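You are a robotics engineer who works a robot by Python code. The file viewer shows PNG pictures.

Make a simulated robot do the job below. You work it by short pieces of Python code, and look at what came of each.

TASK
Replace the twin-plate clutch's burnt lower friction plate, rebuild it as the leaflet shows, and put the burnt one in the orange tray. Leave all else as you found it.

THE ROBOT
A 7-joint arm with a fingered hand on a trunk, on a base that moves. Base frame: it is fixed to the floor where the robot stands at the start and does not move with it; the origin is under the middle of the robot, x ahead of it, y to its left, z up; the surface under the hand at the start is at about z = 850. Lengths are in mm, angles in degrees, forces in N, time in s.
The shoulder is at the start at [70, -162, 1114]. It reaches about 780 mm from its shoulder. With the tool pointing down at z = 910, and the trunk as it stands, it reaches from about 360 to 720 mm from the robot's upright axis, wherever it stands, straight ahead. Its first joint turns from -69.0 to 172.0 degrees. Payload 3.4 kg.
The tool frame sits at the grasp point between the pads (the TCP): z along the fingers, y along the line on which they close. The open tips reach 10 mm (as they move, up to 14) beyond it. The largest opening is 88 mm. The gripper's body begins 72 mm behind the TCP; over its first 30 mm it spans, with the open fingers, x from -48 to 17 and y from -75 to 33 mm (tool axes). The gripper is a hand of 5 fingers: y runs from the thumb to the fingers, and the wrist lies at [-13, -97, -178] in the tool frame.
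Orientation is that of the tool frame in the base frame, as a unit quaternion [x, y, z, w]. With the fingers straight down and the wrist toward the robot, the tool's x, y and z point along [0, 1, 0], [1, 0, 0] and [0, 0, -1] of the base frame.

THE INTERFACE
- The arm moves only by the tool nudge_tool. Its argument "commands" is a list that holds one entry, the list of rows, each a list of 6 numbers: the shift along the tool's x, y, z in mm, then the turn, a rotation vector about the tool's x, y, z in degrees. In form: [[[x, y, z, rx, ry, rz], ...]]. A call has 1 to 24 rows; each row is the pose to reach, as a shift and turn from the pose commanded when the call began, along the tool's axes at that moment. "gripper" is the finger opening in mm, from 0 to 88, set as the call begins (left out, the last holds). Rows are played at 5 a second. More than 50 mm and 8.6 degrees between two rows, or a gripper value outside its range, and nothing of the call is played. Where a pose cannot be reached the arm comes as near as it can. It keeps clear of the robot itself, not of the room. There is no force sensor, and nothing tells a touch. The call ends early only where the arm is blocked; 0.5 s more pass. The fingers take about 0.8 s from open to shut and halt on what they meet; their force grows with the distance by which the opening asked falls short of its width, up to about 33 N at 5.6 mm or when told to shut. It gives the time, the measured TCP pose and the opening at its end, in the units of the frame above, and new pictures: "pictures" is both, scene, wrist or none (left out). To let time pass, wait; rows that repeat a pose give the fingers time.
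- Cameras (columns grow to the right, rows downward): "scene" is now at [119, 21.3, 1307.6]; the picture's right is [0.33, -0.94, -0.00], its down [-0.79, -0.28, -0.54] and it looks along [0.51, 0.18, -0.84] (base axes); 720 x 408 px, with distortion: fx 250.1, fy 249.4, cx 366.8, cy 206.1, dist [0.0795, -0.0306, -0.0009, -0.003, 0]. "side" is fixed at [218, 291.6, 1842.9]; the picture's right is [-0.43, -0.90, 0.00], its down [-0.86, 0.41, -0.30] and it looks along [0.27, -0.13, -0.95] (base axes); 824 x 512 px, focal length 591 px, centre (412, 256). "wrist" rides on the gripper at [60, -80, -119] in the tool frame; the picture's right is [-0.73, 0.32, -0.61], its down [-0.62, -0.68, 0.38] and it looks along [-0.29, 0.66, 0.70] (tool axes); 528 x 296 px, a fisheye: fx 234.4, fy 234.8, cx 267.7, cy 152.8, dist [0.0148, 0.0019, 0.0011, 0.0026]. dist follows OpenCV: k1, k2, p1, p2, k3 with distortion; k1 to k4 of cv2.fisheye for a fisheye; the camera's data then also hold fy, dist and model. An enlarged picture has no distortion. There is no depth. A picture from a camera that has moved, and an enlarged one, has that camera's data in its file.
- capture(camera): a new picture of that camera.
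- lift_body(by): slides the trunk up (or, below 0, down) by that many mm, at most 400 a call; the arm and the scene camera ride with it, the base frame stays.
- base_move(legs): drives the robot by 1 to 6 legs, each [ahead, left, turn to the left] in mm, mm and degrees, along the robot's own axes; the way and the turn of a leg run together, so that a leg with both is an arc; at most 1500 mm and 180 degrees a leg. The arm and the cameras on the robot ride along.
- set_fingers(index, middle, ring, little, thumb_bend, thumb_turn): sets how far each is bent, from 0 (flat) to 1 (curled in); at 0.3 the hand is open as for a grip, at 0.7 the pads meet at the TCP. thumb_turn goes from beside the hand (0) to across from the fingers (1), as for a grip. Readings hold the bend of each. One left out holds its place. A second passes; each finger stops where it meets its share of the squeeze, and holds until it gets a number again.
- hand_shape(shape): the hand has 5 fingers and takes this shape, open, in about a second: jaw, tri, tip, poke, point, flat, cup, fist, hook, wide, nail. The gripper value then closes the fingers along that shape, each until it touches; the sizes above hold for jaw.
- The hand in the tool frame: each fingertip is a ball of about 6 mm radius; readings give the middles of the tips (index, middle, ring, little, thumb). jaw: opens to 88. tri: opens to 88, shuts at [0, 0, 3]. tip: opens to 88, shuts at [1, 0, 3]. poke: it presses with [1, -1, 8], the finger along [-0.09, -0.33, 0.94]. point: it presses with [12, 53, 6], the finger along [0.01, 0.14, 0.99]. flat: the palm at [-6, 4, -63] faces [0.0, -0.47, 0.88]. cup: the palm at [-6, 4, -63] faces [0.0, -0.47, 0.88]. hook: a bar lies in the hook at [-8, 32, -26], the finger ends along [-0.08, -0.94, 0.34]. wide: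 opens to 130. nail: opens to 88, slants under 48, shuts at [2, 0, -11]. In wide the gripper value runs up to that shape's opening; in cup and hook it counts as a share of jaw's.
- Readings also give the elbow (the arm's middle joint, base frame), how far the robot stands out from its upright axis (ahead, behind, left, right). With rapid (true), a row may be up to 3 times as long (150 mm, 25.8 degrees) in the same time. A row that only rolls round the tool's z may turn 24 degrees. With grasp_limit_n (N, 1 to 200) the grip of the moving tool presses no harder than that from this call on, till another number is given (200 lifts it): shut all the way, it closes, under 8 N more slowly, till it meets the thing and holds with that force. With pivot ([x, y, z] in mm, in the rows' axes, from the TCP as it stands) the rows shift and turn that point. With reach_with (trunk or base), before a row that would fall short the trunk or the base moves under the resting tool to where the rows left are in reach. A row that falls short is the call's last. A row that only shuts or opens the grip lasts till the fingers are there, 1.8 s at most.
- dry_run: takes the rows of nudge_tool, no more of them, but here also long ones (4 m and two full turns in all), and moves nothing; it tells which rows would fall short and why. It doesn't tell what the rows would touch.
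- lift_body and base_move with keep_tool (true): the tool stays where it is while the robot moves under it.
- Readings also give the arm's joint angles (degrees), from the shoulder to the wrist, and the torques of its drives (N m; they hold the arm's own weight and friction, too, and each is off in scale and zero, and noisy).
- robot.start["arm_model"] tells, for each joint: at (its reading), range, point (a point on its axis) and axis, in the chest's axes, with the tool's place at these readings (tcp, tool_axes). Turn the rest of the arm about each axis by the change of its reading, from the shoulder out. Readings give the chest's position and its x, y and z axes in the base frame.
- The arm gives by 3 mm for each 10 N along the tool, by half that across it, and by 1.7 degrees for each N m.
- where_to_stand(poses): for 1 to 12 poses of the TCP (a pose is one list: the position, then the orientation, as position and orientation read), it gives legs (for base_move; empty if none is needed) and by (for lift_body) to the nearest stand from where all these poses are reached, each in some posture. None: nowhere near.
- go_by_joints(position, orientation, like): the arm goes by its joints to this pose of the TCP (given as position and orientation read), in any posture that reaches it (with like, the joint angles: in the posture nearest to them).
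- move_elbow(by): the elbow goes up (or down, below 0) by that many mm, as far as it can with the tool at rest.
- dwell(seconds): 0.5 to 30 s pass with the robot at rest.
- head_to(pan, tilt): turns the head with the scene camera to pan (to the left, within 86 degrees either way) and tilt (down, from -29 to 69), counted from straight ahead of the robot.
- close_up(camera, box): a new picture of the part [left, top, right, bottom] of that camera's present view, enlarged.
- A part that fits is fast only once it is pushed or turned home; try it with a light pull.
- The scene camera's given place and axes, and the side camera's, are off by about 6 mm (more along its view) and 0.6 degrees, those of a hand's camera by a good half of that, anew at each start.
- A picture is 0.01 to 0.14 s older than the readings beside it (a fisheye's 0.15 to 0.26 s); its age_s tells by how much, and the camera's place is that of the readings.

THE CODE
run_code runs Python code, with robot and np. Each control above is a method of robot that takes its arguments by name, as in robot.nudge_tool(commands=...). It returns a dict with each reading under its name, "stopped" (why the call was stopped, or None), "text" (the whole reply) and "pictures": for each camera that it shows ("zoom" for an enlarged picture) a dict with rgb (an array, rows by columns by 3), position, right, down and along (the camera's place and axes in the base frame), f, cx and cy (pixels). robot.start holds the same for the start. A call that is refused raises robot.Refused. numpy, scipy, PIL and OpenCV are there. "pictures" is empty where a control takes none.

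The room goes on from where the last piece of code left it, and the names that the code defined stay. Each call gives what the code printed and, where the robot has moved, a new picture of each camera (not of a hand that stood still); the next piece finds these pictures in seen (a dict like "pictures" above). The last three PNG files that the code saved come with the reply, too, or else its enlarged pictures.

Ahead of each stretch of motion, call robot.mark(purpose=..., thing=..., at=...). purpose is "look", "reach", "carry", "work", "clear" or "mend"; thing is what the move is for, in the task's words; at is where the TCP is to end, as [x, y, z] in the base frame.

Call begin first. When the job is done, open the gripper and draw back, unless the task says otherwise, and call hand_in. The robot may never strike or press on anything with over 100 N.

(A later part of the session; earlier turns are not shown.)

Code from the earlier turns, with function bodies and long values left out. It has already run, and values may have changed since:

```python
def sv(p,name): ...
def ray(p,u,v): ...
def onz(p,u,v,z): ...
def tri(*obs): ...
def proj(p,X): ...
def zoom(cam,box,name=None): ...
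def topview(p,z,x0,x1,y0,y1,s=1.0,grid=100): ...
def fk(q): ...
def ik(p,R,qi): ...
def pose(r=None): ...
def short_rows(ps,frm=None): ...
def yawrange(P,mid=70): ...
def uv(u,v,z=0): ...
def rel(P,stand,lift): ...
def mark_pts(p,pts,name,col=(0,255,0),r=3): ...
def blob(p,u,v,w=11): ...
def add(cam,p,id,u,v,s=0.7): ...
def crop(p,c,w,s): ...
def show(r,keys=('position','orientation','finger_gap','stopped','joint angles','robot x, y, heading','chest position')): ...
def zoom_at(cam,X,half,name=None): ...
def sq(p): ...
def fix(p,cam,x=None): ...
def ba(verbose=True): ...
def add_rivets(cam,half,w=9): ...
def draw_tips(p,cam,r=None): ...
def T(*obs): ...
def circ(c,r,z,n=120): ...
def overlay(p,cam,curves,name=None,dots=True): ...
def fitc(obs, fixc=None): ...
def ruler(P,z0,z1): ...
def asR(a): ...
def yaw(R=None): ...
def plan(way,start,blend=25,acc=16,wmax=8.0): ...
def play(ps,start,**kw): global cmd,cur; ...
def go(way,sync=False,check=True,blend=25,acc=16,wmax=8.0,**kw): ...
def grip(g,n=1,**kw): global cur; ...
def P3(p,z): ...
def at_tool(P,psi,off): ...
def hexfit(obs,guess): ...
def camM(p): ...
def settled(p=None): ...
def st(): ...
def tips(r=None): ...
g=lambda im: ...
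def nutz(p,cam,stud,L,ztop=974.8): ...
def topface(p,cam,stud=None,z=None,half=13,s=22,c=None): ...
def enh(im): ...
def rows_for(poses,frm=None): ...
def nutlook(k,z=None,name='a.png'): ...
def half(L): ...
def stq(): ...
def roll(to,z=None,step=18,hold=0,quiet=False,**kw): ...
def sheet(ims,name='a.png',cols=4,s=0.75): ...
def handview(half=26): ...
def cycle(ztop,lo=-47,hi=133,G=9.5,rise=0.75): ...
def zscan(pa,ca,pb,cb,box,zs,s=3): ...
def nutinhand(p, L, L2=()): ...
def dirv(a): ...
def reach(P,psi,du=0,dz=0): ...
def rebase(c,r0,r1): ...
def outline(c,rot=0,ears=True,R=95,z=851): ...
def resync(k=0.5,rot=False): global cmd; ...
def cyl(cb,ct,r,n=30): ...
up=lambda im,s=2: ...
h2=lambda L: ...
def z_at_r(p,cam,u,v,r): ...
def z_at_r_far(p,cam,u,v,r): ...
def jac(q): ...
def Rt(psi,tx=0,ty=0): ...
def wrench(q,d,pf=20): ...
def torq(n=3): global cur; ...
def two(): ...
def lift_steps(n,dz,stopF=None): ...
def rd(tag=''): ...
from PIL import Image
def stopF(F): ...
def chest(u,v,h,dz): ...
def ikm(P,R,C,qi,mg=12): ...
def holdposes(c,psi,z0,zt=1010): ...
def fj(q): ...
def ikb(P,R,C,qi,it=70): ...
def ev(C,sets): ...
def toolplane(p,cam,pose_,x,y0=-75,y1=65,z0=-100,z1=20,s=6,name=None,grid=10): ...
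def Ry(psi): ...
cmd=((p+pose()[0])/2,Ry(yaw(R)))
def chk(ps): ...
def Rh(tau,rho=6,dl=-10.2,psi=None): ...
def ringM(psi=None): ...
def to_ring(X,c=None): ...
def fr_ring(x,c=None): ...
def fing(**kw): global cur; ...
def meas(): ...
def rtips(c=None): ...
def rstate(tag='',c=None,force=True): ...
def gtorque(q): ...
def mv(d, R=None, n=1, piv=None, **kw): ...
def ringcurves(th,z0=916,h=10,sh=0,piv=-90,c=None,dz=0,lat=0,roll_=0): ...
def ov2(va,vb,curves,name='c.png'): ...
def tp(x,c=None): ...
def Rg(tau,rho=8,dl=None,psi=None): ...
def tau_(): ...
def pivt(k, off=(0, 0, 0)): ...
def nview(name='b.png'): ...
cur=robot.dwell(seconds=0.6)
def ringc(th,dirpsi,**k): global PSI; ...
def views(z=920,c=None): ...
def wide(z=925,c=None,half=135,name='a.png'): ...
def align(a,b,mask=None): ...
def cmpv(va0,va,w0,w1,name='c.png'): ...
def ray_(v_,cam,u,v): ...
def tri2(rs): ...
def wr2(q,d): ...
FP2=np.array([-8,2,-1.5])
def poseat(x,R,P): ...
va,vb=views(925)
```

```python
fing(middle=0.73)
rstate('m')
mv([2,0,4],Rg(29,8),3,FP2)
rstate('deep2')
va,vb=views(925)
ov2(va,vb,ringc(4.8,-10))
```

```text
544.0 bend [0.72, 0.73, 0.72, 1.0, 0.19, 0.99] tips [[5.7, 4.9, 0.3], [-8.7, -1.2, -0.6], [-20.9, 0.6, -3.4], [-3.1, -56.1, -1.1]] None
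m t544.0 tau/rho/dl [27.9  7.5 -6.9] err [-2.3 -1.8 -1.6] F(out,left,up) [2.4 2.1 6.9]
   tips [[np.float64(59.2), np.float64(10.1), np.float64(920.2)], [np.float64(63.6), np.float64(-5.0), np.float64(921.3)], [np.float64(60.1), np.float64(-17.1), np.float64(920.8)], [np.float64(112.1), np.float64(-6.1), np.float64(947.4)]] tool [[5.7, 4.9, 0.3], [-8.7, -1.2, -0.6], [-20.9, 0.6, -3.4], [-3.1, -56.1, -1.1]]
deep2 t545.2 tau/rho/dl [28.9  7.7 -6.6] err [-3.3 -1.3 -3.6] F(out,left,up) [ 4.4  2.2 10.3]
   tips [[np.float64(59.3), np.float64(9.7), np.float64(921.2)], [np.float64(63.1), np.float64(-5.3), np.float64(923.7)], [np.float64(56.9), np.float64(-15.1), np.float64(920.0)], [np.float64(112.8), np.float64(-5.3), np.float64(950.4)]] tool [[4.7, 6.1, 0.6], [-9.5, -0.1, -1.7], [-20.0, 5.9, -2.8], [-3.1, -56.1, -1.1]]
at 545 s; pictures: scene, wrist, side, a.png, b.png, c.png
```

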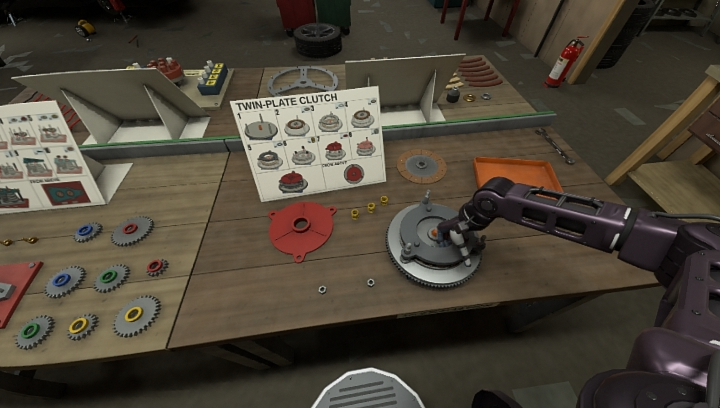

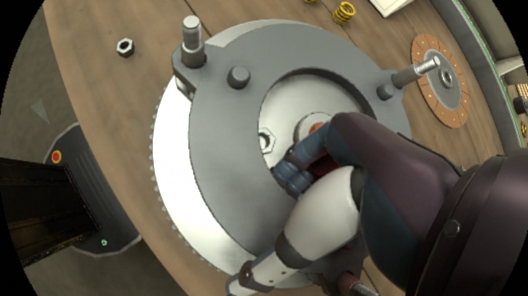

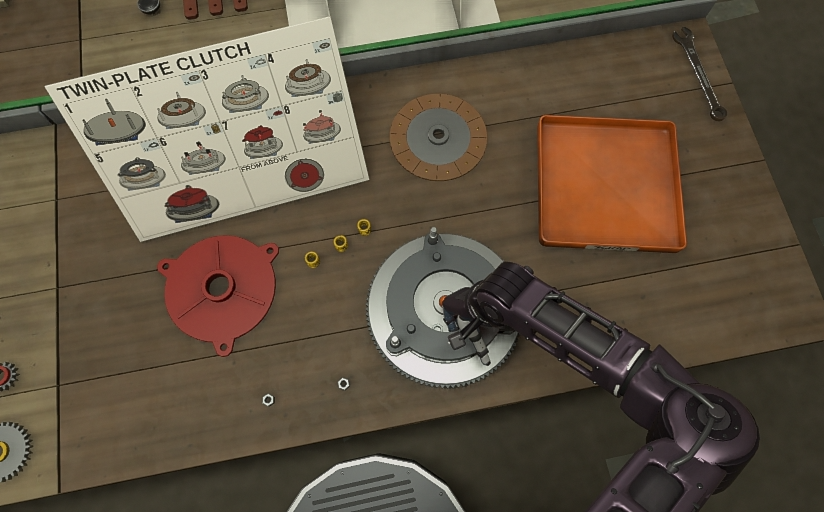

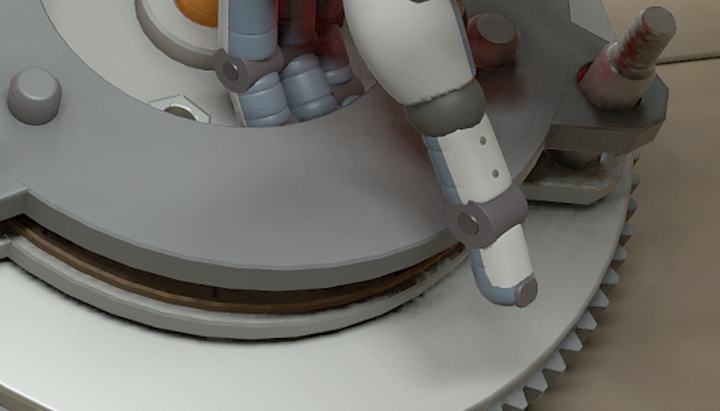

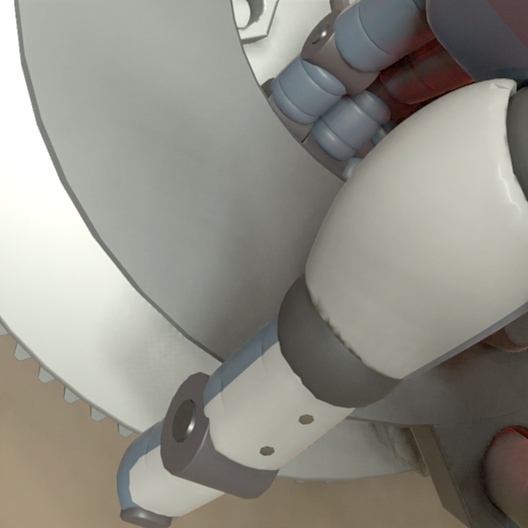

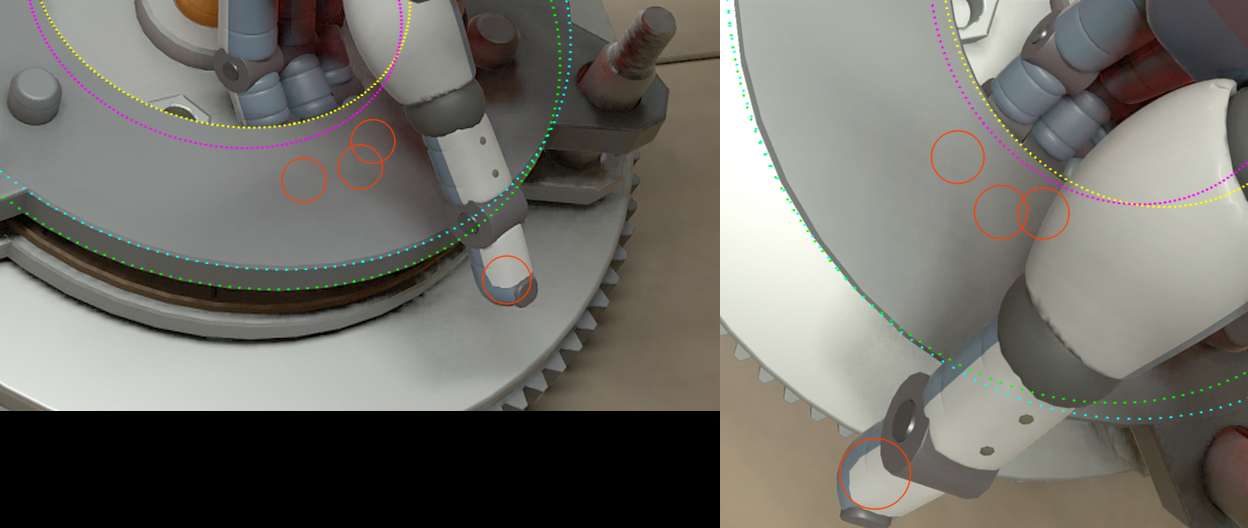

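```python
EP=np.array([-8,11,-6.])
mv([-1.5,1,-1],Rg(38,8),5,EP)
rstate('lean');print(cur['bend'])
va,vb=views(935)
def thpath(ys=(-50,-46,-42,-38,-34,-30)):
    pm,Rm=meas();zs=np.interp(ys,[-58.8,-50,-42,-30],[-1.9,1,2.8,4.2])
    return np.array([pm+Rm@[-2,y,z] for y,z in zip(ys,zs)])
print(to_ring(thpath()).round(1))
ov2(va,vb,ringc(5.0,-5))
```

```text
lean t546.7 tau/rho/dl [38.2  7.8 -6.6] err [-0.5 -0.7 -4.1] F(out,left,up) [ 1.6  1.2 14.8]
   tips [[np.float64(61.7), np.float64(9.3), np.float64(924.1)], [np.float64(65.3), np.float64(-3.7), np.float64(924.4)], [np.float64(60.3), np.float64(-14.2), np.float64(922.9)], [np.float64(108.7), np.float64(-3.6), np.float64(958.3)]] tool [[3.3, 3.1, -1.4], [-9.4, -1.4, -1.2], [-20.1, 2.3, -4.5], [-3.1, -56.1, -1.1]]
[0.72, 0.74, 0.72, 1.0, 0.19, 0.99]
[[105.2  -1.6 953.2]
 [102.6  -1.  950.1]
 [ 99.9  -0.4 947. ]
 [ 97.1   0.1 944.2]
 [ 94.2   0.6 941.5]
 [ 91.3   1.1 938.7]]
at 547 s; pictures: scene, wrist, side, a.png, b.png, c.png
```

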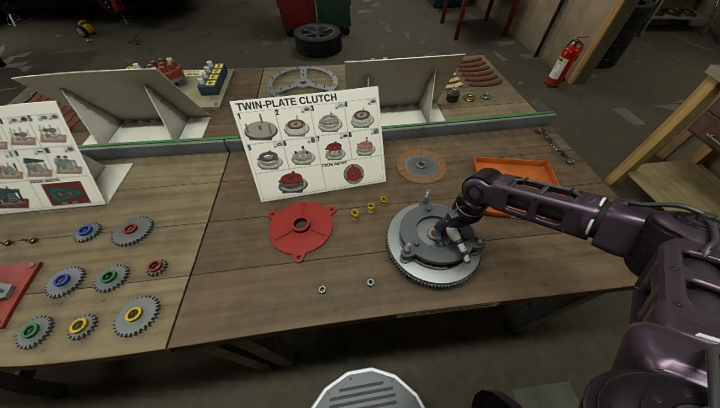

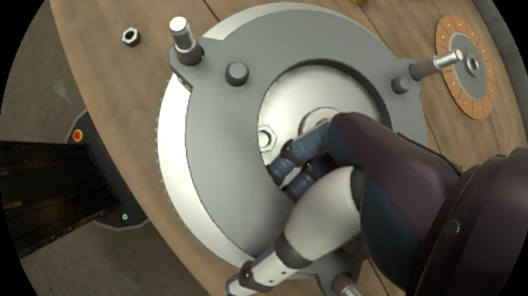

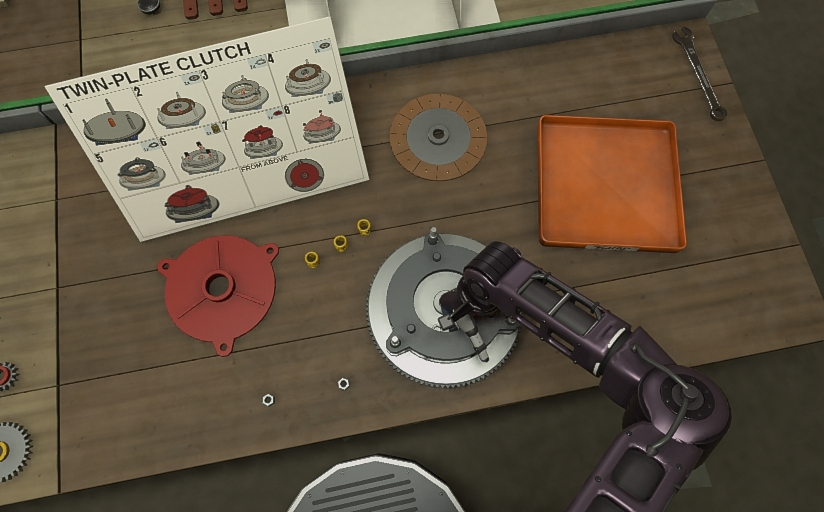

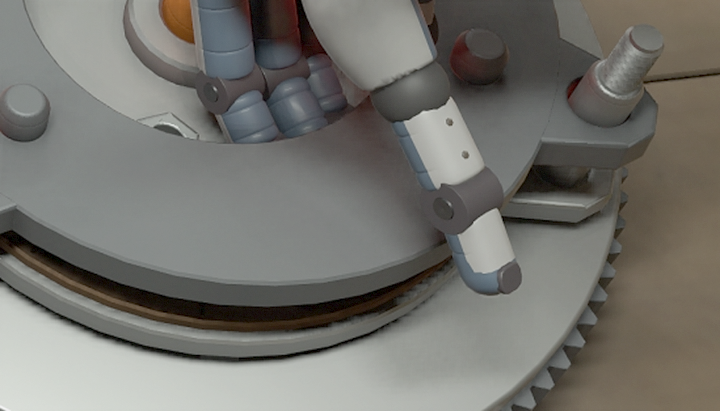

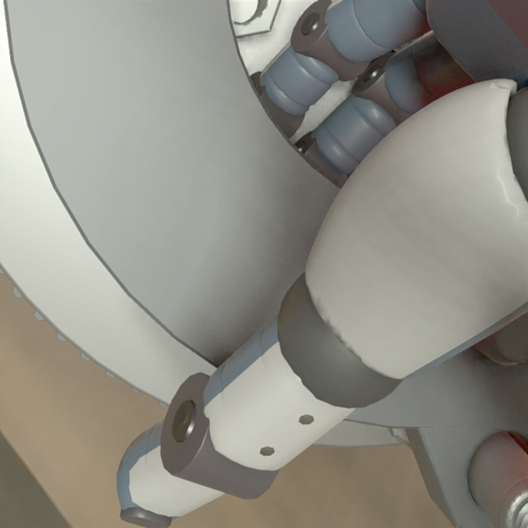

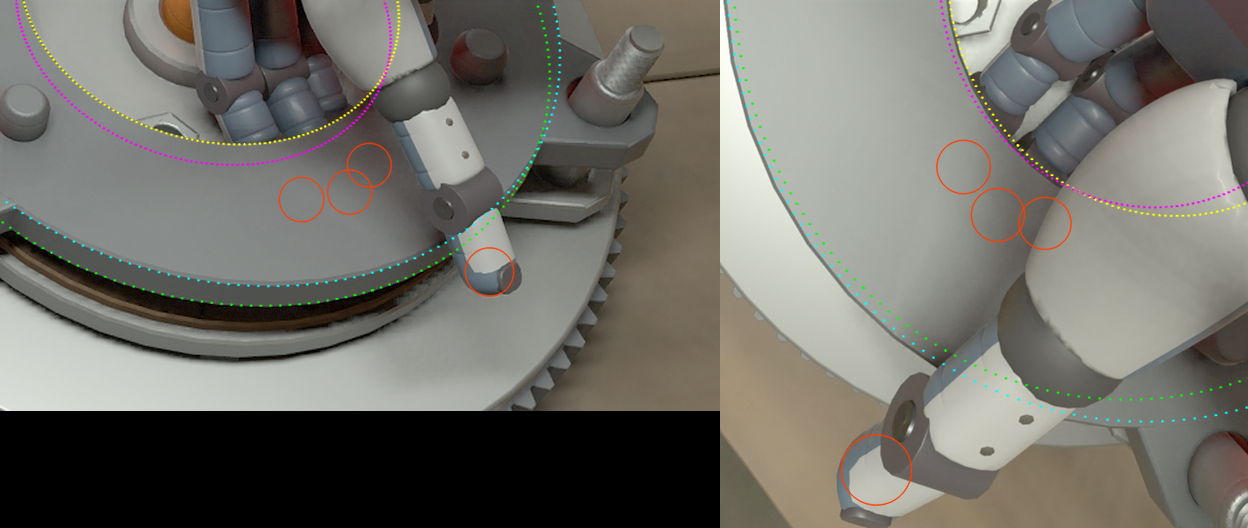

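```python
fing(middle=0.712)
mv([-7.5,0,-1],Rg(36.5,8),4,EP)
rstate('b');print(cur['bend'])
va,vb=views(935)
print(to_ring(thpath()).round(1))
ov2(va,vb,ringc(5.0,-5))
```

```text
548.1 bend [0.72, 0.72, 0.72, 1.0, 0.19, 0.99] tips [[2.8, 5.0, 0.2], [-9.8, 0.3, 1.5], [-19.3, 3.1, -3.6], [-3.1, -56.1, -1.1]] None
b t549.4 tau/rho/dl [36.8  7.8 -6.8] err [ 2.   0.7 -1.5] F(out,left,up) [-5.8  1.7  8.5]
   tips [[np.float64(55.6), np.float64(11.4), np.float64(923.9)], [np.float64(61.1), np.float64(-2.1), np.float64(923.0)], [np.float64(55.5), np.float64(-12.7), np.float64(922.8)], [np.float64(104.7), np.float64(-2.4), np.float64(958.5)]] tool [[3.6, 5.1, -0.9], [-9.7, -0.4, 1.3], [-20.3, 3.0, -3.3], [-3.1, -56.1, -1.1]]
[0.72, 0.72, 0.72, 1.0, 0.19, 0.99]
[[101.   -0.4 953.5]
 [ 98.3   0.2 950.4]
 [ 95.6   0.8 947.4]
 [ 92.7   1.4 944.7]
 [ 89.7   1.9 942. ]
 [ 86.8   2.4 939.3]]
at 549 s; pictures: scene, wrist, side, a.png, b.png, c.png
```

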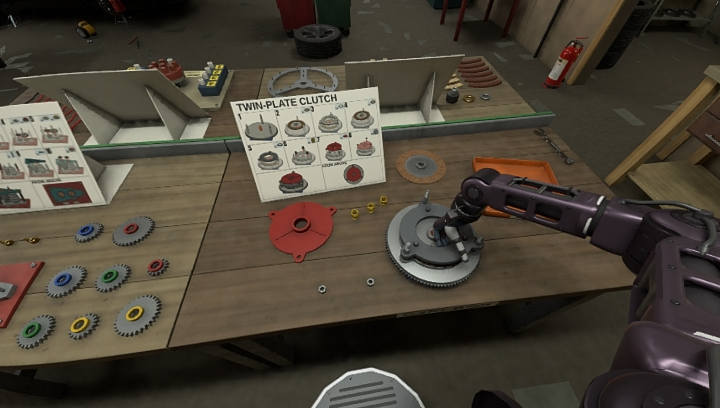

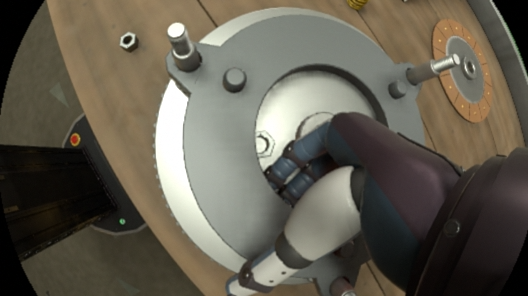

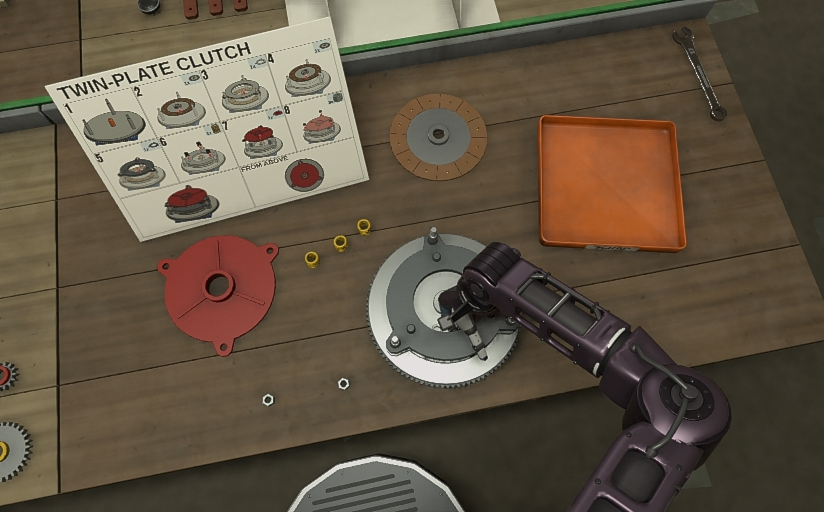

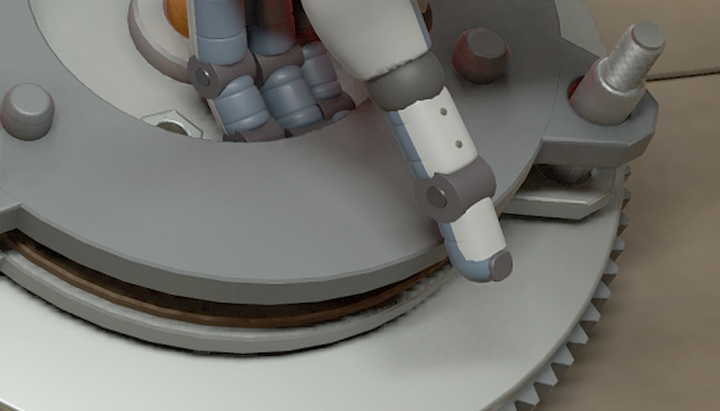

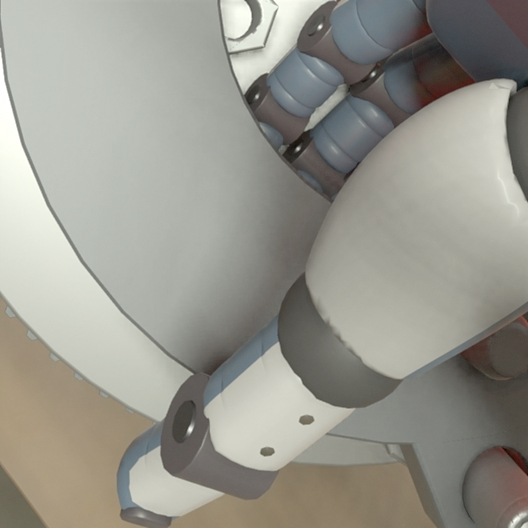

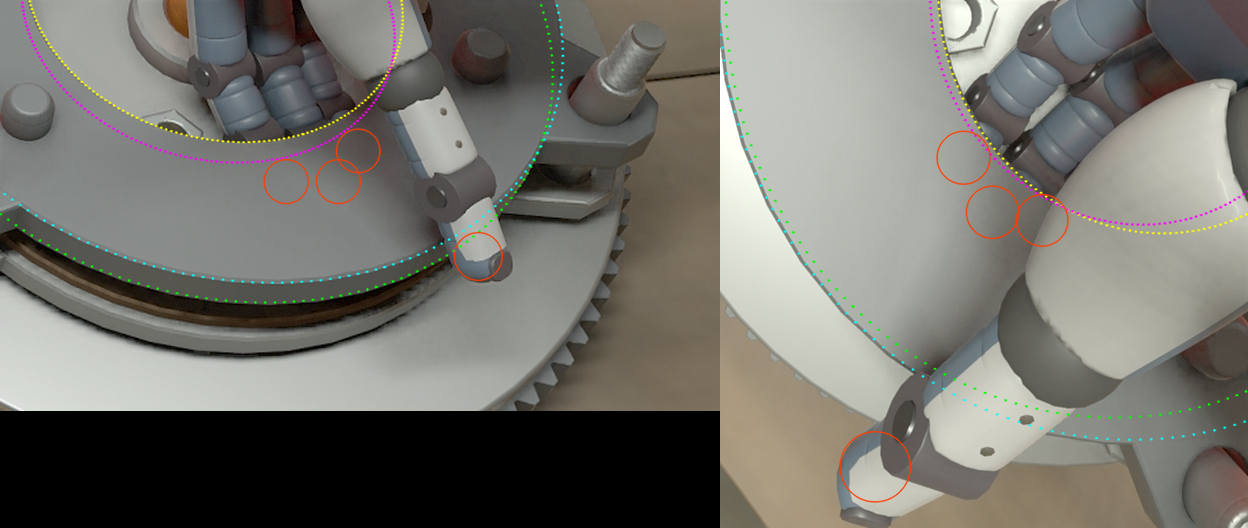

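```python
mv([1,0,0],Rg(34.5,8),2,EP)
fing(index=0.75,middle=0.735,ring=0.755,thumb_bend=0.53)
rstate('c1')
w0=wide(name='c.png');va,vb=views(935);va0=va
ov2(va,vb,ringc(5.0,-5))
```

```text
551.7 bend [0.69, 0.71, 0.71, 1.0, 0.55, 0.99] tips [[5.0, 8.6, 2.1], [-10.7, 4.1, 0.3], [-22.6, 3.6, -2.4], [1.9, -29.9, 2.1]] None
c1 t551.7 tau/rho/dl [35.3  7.9 -7.5] err [ 1.9 -0.9  1.2] F(out,left,up) [-8.5  1.9 -0.5]
   tips [[np.float64(55.5), np.float64(12.0), np.float64(922.2)], [np.float64(57.7), np.float64(-4.2), np.float64(923.3)], [np.float64(56.2), np.float64(-16.3), np.float64(923.5)], [np.float64(86.9), np.float64(4.0), np.float64(943.2)]] tool [[5.0, 8.6, 2.1], [-10.7, 4.1, 0.3], [-22.6, 3.6, -2.4], [1.9, -29.9, 2.1]]
at 552 s; pictures: scene, wrist, side, a.png, b.png, c.png
```

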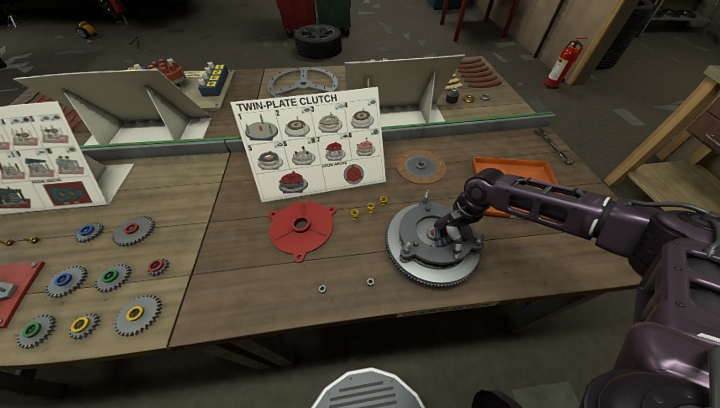

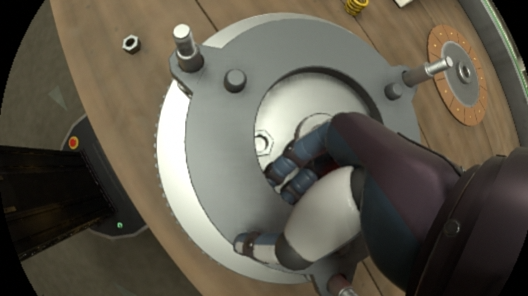

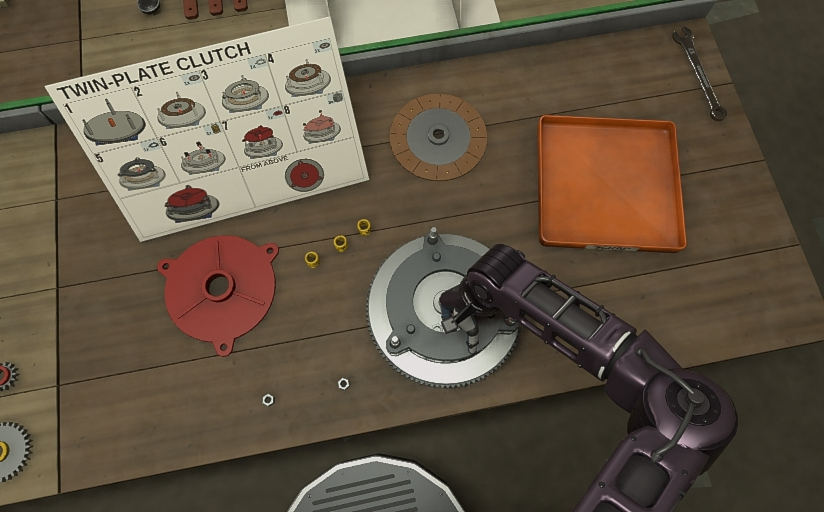

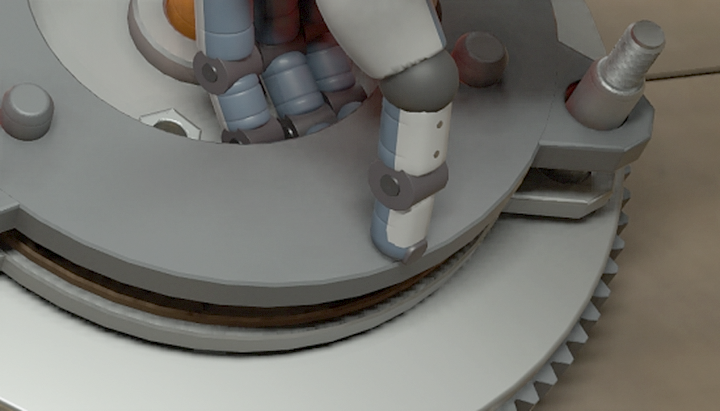

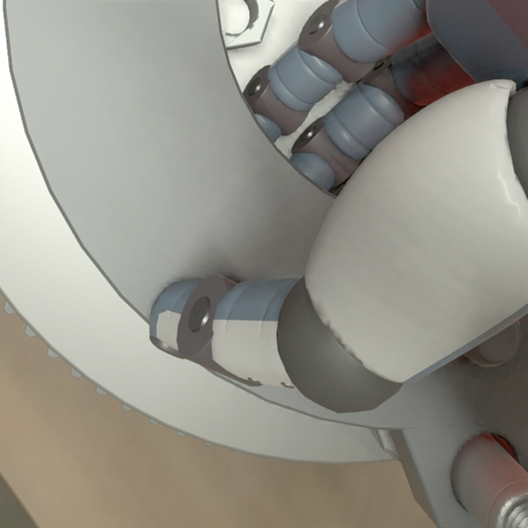

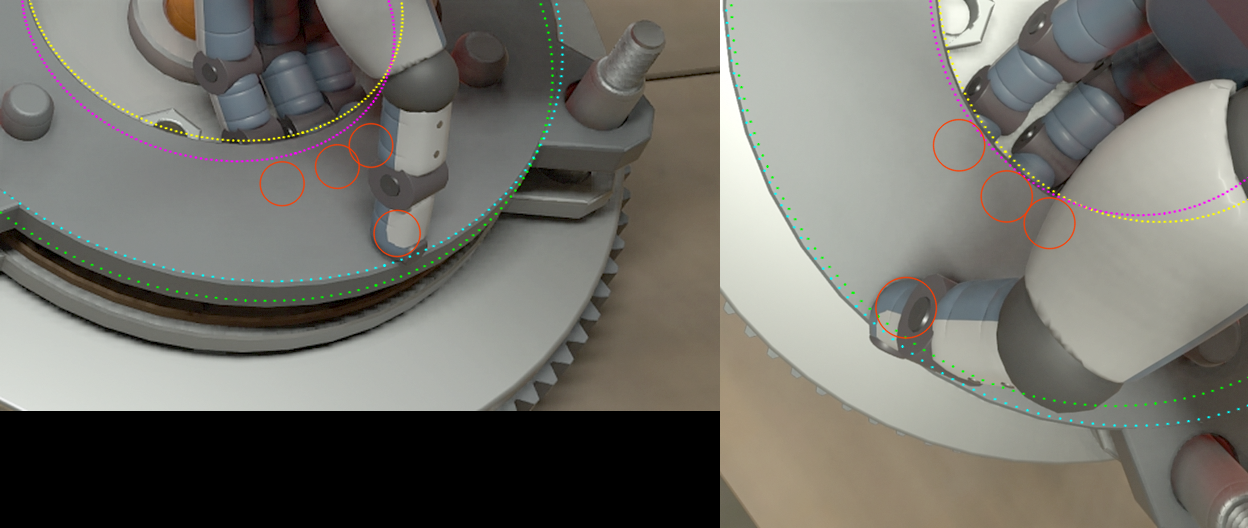

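```python
fing(index=0.75,middle=0.74,ring=0.755,thumb_bend=0.47)
rstate('c2')
robot.mark(purpose='carry',thing='pressure ring',at=[float(x) for x in cmd[0]+[0,0,8]])
mv([2,0,2],Rg(29.5,8),4,EP)
rstate('r1')
w1=wide(name='c.png');va,vb=views(935)
cmpv(va0,va,w0,w1)
```

```text
552.8 bend [0.71, 0.72, 0.72, 1.0, 0.52, 0.98] tips [[2.0, 4.4, 0.7], [-7.1, 0.9, -0.4], [-22.5, 1.6, -3.6], [2.4, -35.7, 2.6]] None
c2 t552.8 tau/rho/dl [35.4  8.1 -6.8] err [-1.4 -2.7 -0.6] F(out,left,up) [-2.8  4.2  4.7]
   tips [[np.float64(54.7), np.float64(6.5), np.float64(923.3)], [np.float64(56.8), np.float64(-3.0), np.float64(924.5)], [np.float64(54.1), np.float64(-18.5), np.float64(923.9)], [np.float64(88.6), np.float64(2.5), np.float64(944.4)]] tool [[2.0, 4.4, 0.7], [-7.1, 0.9, -0.4], [-22.5, 1.6, -3.6], [2.4, -35.7, 2.6]]
r1 t554.0 tau/rho/dl [31.3  8.4 -6.8] err [-1.1 -1.  -1.6] F(out,left,up) [-1.8  3.7  7.9]
   tips [[np.float64(55.7), np.float64(9.2), np.float64(920.4)], [np.float64(57.2), np.float64(-2.7), np.float64(921.0)], [np.float64(54.2), np.float64(-14.8), np.float64(920.6)], [np.float64(90.7), np.float64(4.6), np.float64(941.4)]] tool [[2.4, 7.1, 2.7], [-9.1, 4.1, 1.3], [-21.2, 5.5, -1.7], [2.7, -34.0, 2.3]]
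at 554 s; pictures: scene, wrist, side, a.png, b.png, c.png
```

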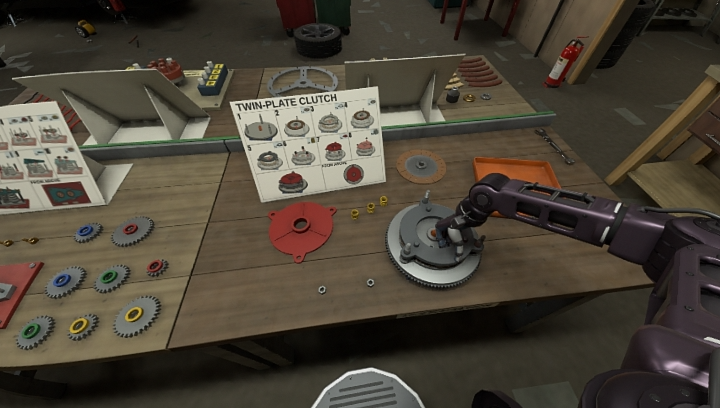

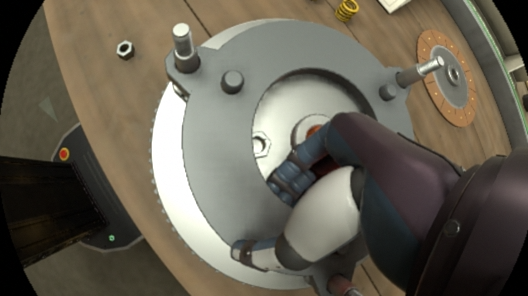

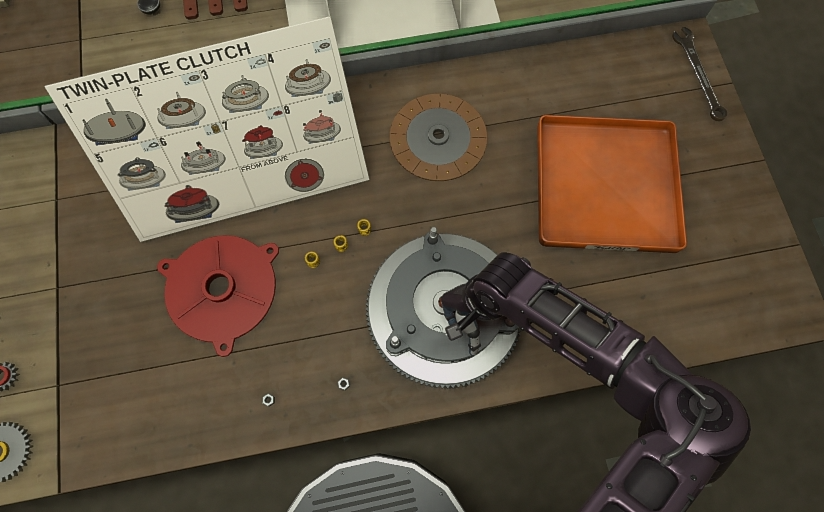

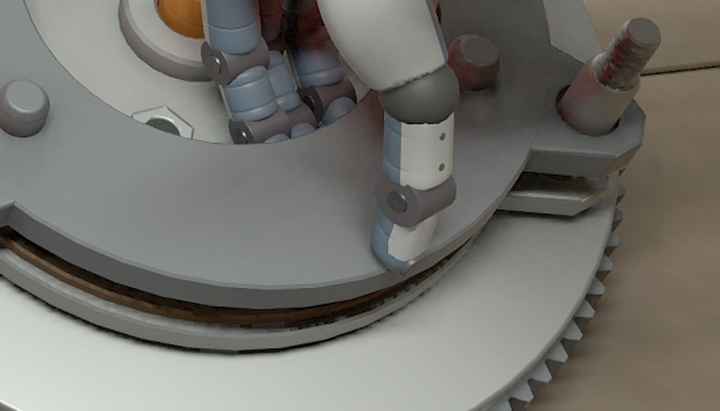

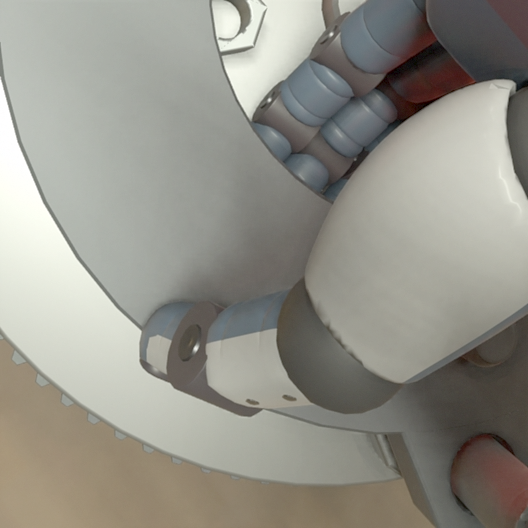

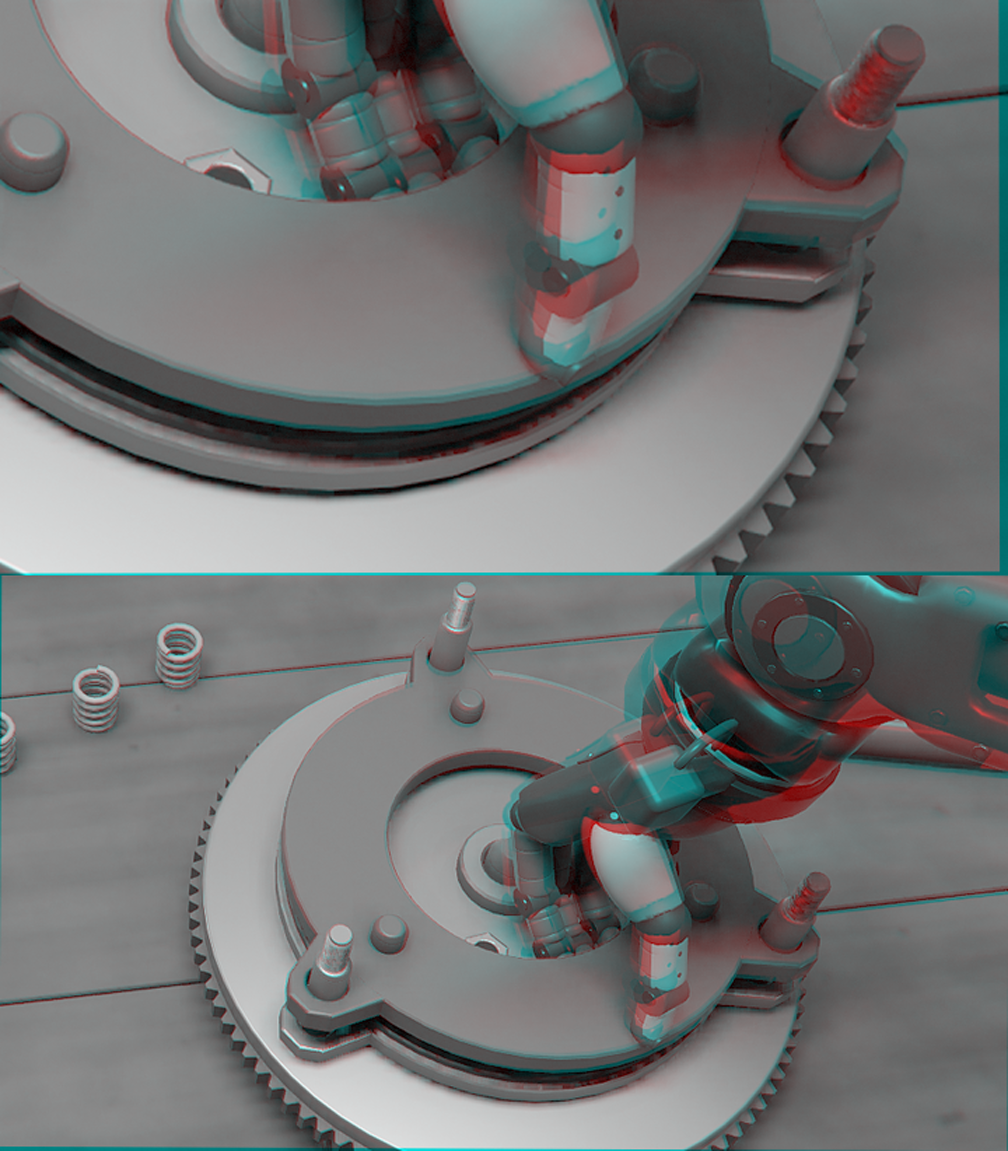

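```python
fing(index=0.775,middle=0.765,ring=0.785,thumb_bend=0.53)
rstate('c3')
mv([0.5,0,3],Rg(26.5,8),3,EP)
rstate('r2')
w1=wide(name='c.png');va,vb=views(935)
cmpv(va0,va,w0,w1)
```

```text
555.0 bend [0.71, 0.72, 0.72, 1.0, 0.44, 0.99] tips [[5.5, 5.8, 1.4], [-8.3, 2.2, -0.4], [-24.5, 2.4, -3.6], [1.9, -36.4, 1.1]] None
c3 t555.0 tau/rho/dl [31.1  8.3 -6.8] err [-2.3 -1.3 -2.8] F(out,left,up) [ 0.9  4.  10.4]
   tips [[np.float64(55.1), np.float64(11.6), np.float64(921.6)], [np.float64(56.8), np.float64(-2.6), np.float64(922.4)], [np.float64(54.6), np.float64(-19.0), np.float64(922.0)], [np.float64(91.1), np.float64(3.1), np.float64(942.2)]] tool [[5.5, 5.8, 1.4], [-8.3, 2.2, -0.4], [-24.5, 2.4, -3.6], [1.9, -36.4, 1.1]]
r2 t556.0 tau/rho/dl [28.7  8.4 -7.4] err [-2.3 -1.7 -5.9] F(out,left,up) [ 2.8  2.8 15.5]
   tips [[np.float64(54.4), np.float64(11.2), np.float64(919.9)], [np.float64(57.2), np.float64(-3.0), np.float64(920.9)], [np.float64(54.8), np.float64(-19.3), np.float64(921.2)], [np.float64(92.5), np.float64(3.8), np.float64(940.1)]] tool [[5.2, 7.3, 1.8], [-8.4, 2.5, 0.2], [-24.5, 2.4, -3.6], [3.4, -36.5, 1.3]]
at 556 s; pictures: scene, wrist, side, a.png, b.png, c.png
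```

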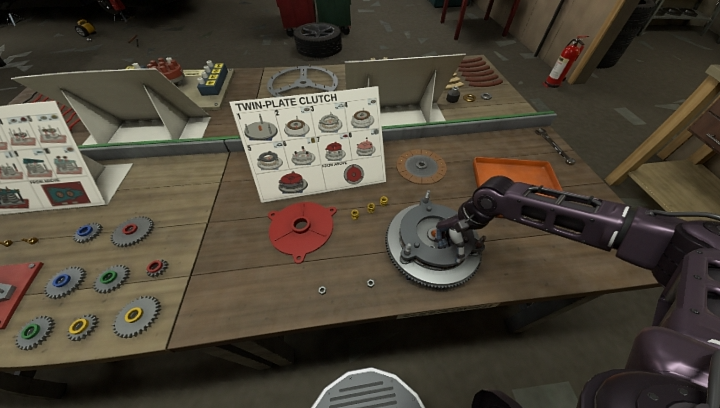

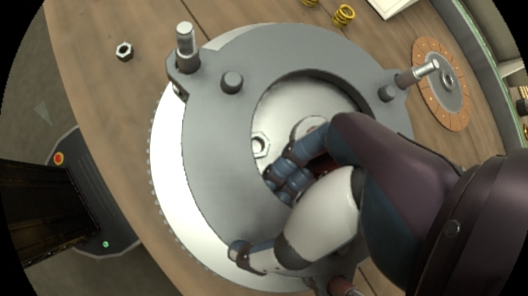

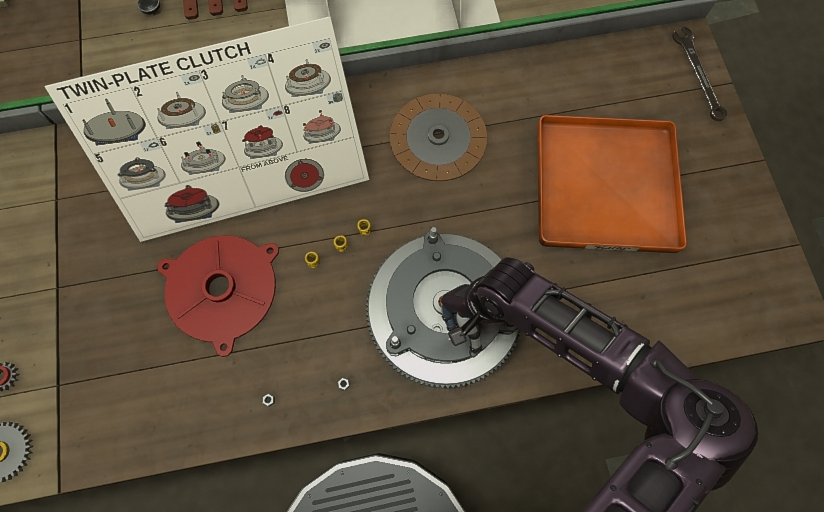

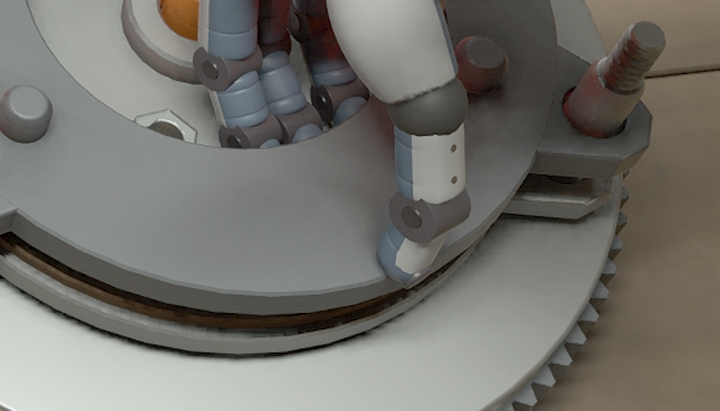

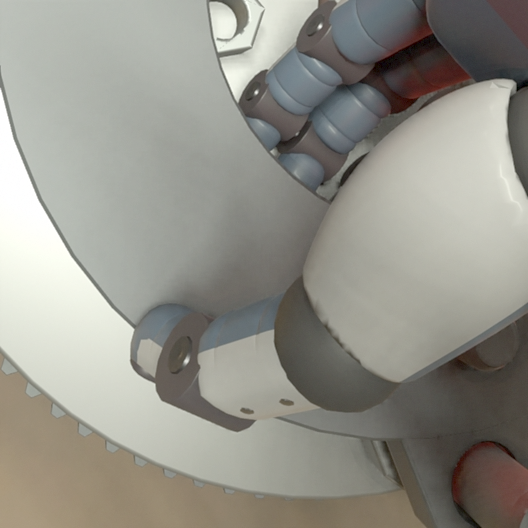

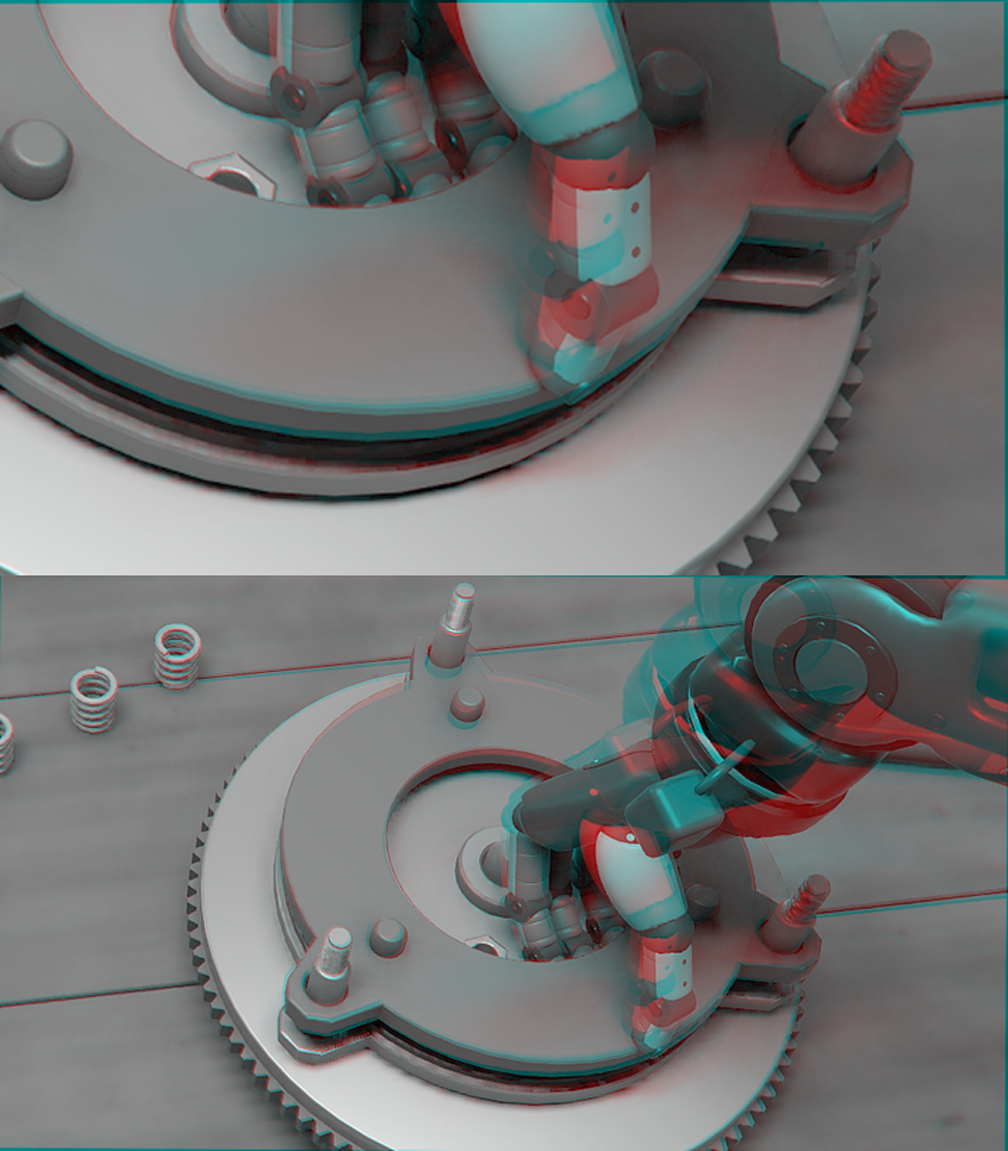

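```python
pm,Rm=meas()
for nm,a,b in(('idxDIP',(235,141),(255,96)),('idxPIP',(211,70),(317,29)),('thIP',(412,215),(181,354)),('dot1',(454,148),(286,402)),('dot2',(454,180),(247,411)),('thtip',(402,262),(160,337))):
    X,e=tri2([ray_(va,'scene',*a),ray_(vb,'wrist',*b)]);print(nm,to_ring(X).round(1),(Rm.T@(X-pm)).round(1),e)
ov2(va,vb,ringc(3.0,-25,z0=919),'c.png')
z1=zoom_at('side',fr_ring([92,0,938]),14);Image.fromarray(g(z1['rgb'])).save('a.png')
z2=zoom('wrist',[218,218,270,270]);Image.fromarray(g(z2['rgb'])).save('b.png')
```

```text
idxDIP [ 41.5  16.8 925.8] [11.2 16.6 -8.6] [np.float64(0.79), np.float64(0.79)]
idxPIP [ 24.1  16.5 937.3] [ 12.3  26.6 -26.9] [np.float64(0.17), np.float64(0.17)]
thIP [ 89.5   6.5 961.7] [ 10.1 -43.4 -18.5] [np.float64(0.22), np.float64(0.22)]
dot1 [ 83.6  -4.8 978.4] [  1.8 -47.3 -37.4] [np.float64(0.26), np.float64(0.26)]
dot2 [ 88.7  -3.6 971.3] [  1.8 -48.4 -28.7] [np.float64(0.4), np.float64(0.4)]
thtip [ 92.8   5.  939.9] [  4.6 -36.5   1.8] [np.float64(0.03), np.float64(0.03)]
at 556 s; pictures: c.png, a.png, b.png
```

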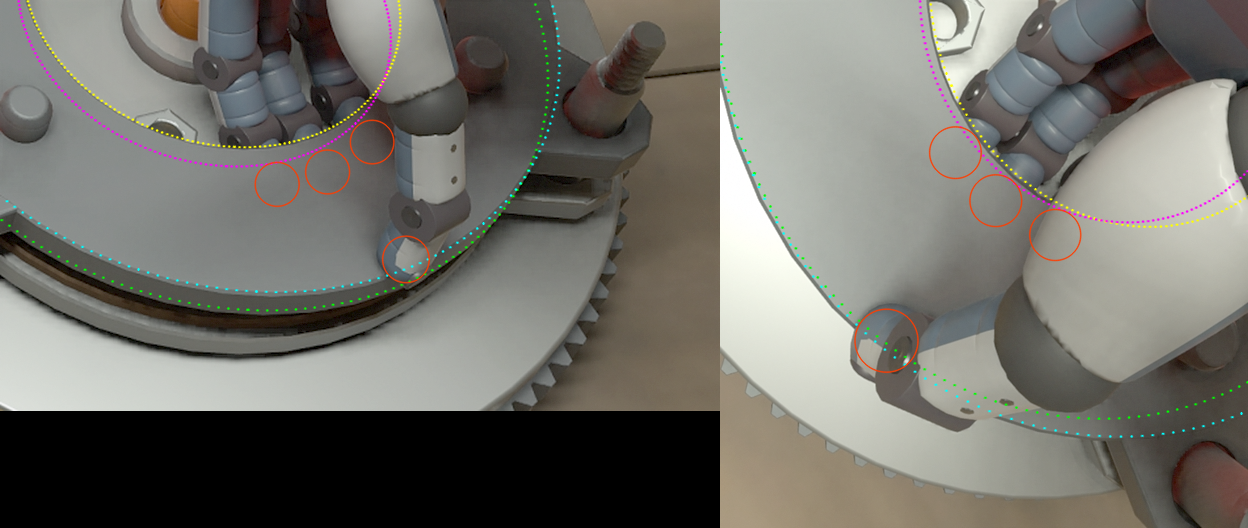

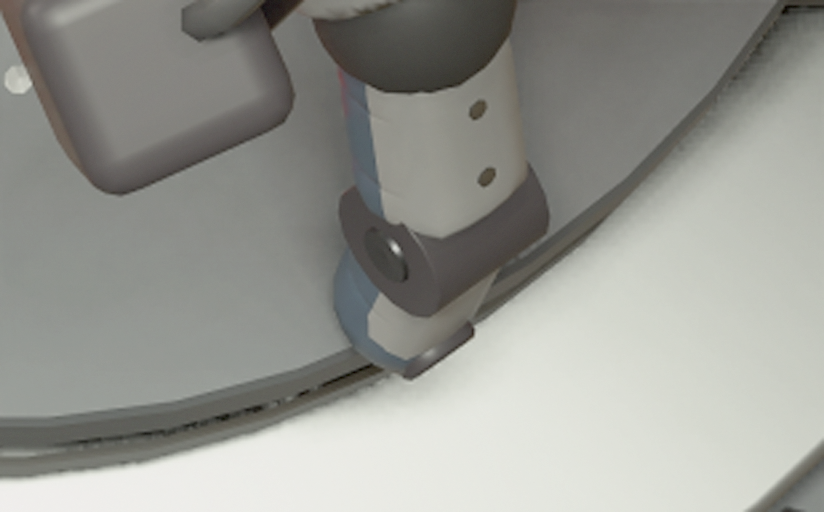

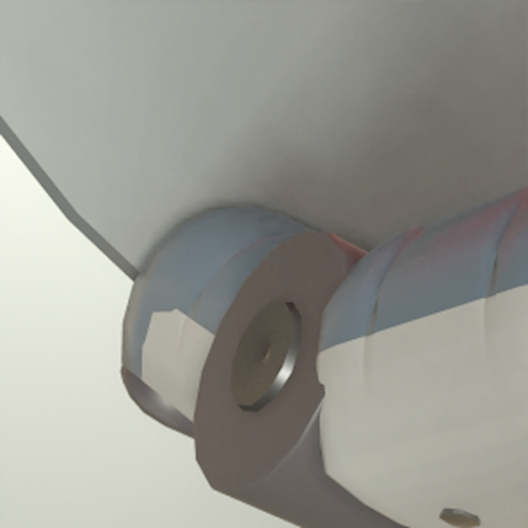

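```python
fing(index=0.80,middle=0.79,ring=0.80,thumb_bend=0.60)
rstate('c4')
mv([0.5,0,6],Rg(25,8),4,EP)
rstate('r3')
w1=wide(name='c.png');va,vb=views(935)
cmpv(va0,va,w0,w1)
```

```text
556.9 bend [0.7, 0.72, 0.72, 1.0, 0.52, 0.98] tips [[4.3, 7.6, 2.0], [-8.6, 2.9, 0.1], [-23.4, 3.5, -3.3], [3.7, -34.5, 2.3]] None
c4 t556.9 tau/rho/dl [28.8  8.5 -7.6] err [-2.5 -1.3 -4.1] F(out,left,up) [ 1.6  2.3 12.7]
   tips [[np.float64(54.0), np.float64(10.9), np.float64(921.3)], [np.float64(56.6), np.float64(-2.7), np.float64(922.6)], [np.float64(53.8), np.float64(-17.6), np.float64(922.5)], [np.float64(91.1), np.float64(4.8), np.float64(940.3)]] tool [[4.3, 7.6, 2.0], [-8.6, 2.9, 0.1], [-23.4, 3.5, -3.3], [3.7, -34.5, 2.3]]
r3 t557.9 tau/rho/dl [27.4  8.4 -7.4] err [-2.  -2.7 -7.2] F(out,left,up) [ 1.7  3.3 18.7]
   tips [[np.float64(53.7), np.float64(7.7), np.float64(923.6)], [np.float64(56.9), np.float64(-4.1), np.float64(923.2)], [np.float64(54.8), np.float64(-19.0), np.float64(925.2)], [np.float64(92.8), np.float64(3.7), np.float64(942.7)]] tool [[2.5, 8.6, 1.6], [-9.0, 4.4, 1.6], [-23.4, 3.5, -3.3], [4.0, -35.1, 2.0]]
at 558 s; pictures: scene, wrist, side, a.png, b.png, c.png
```

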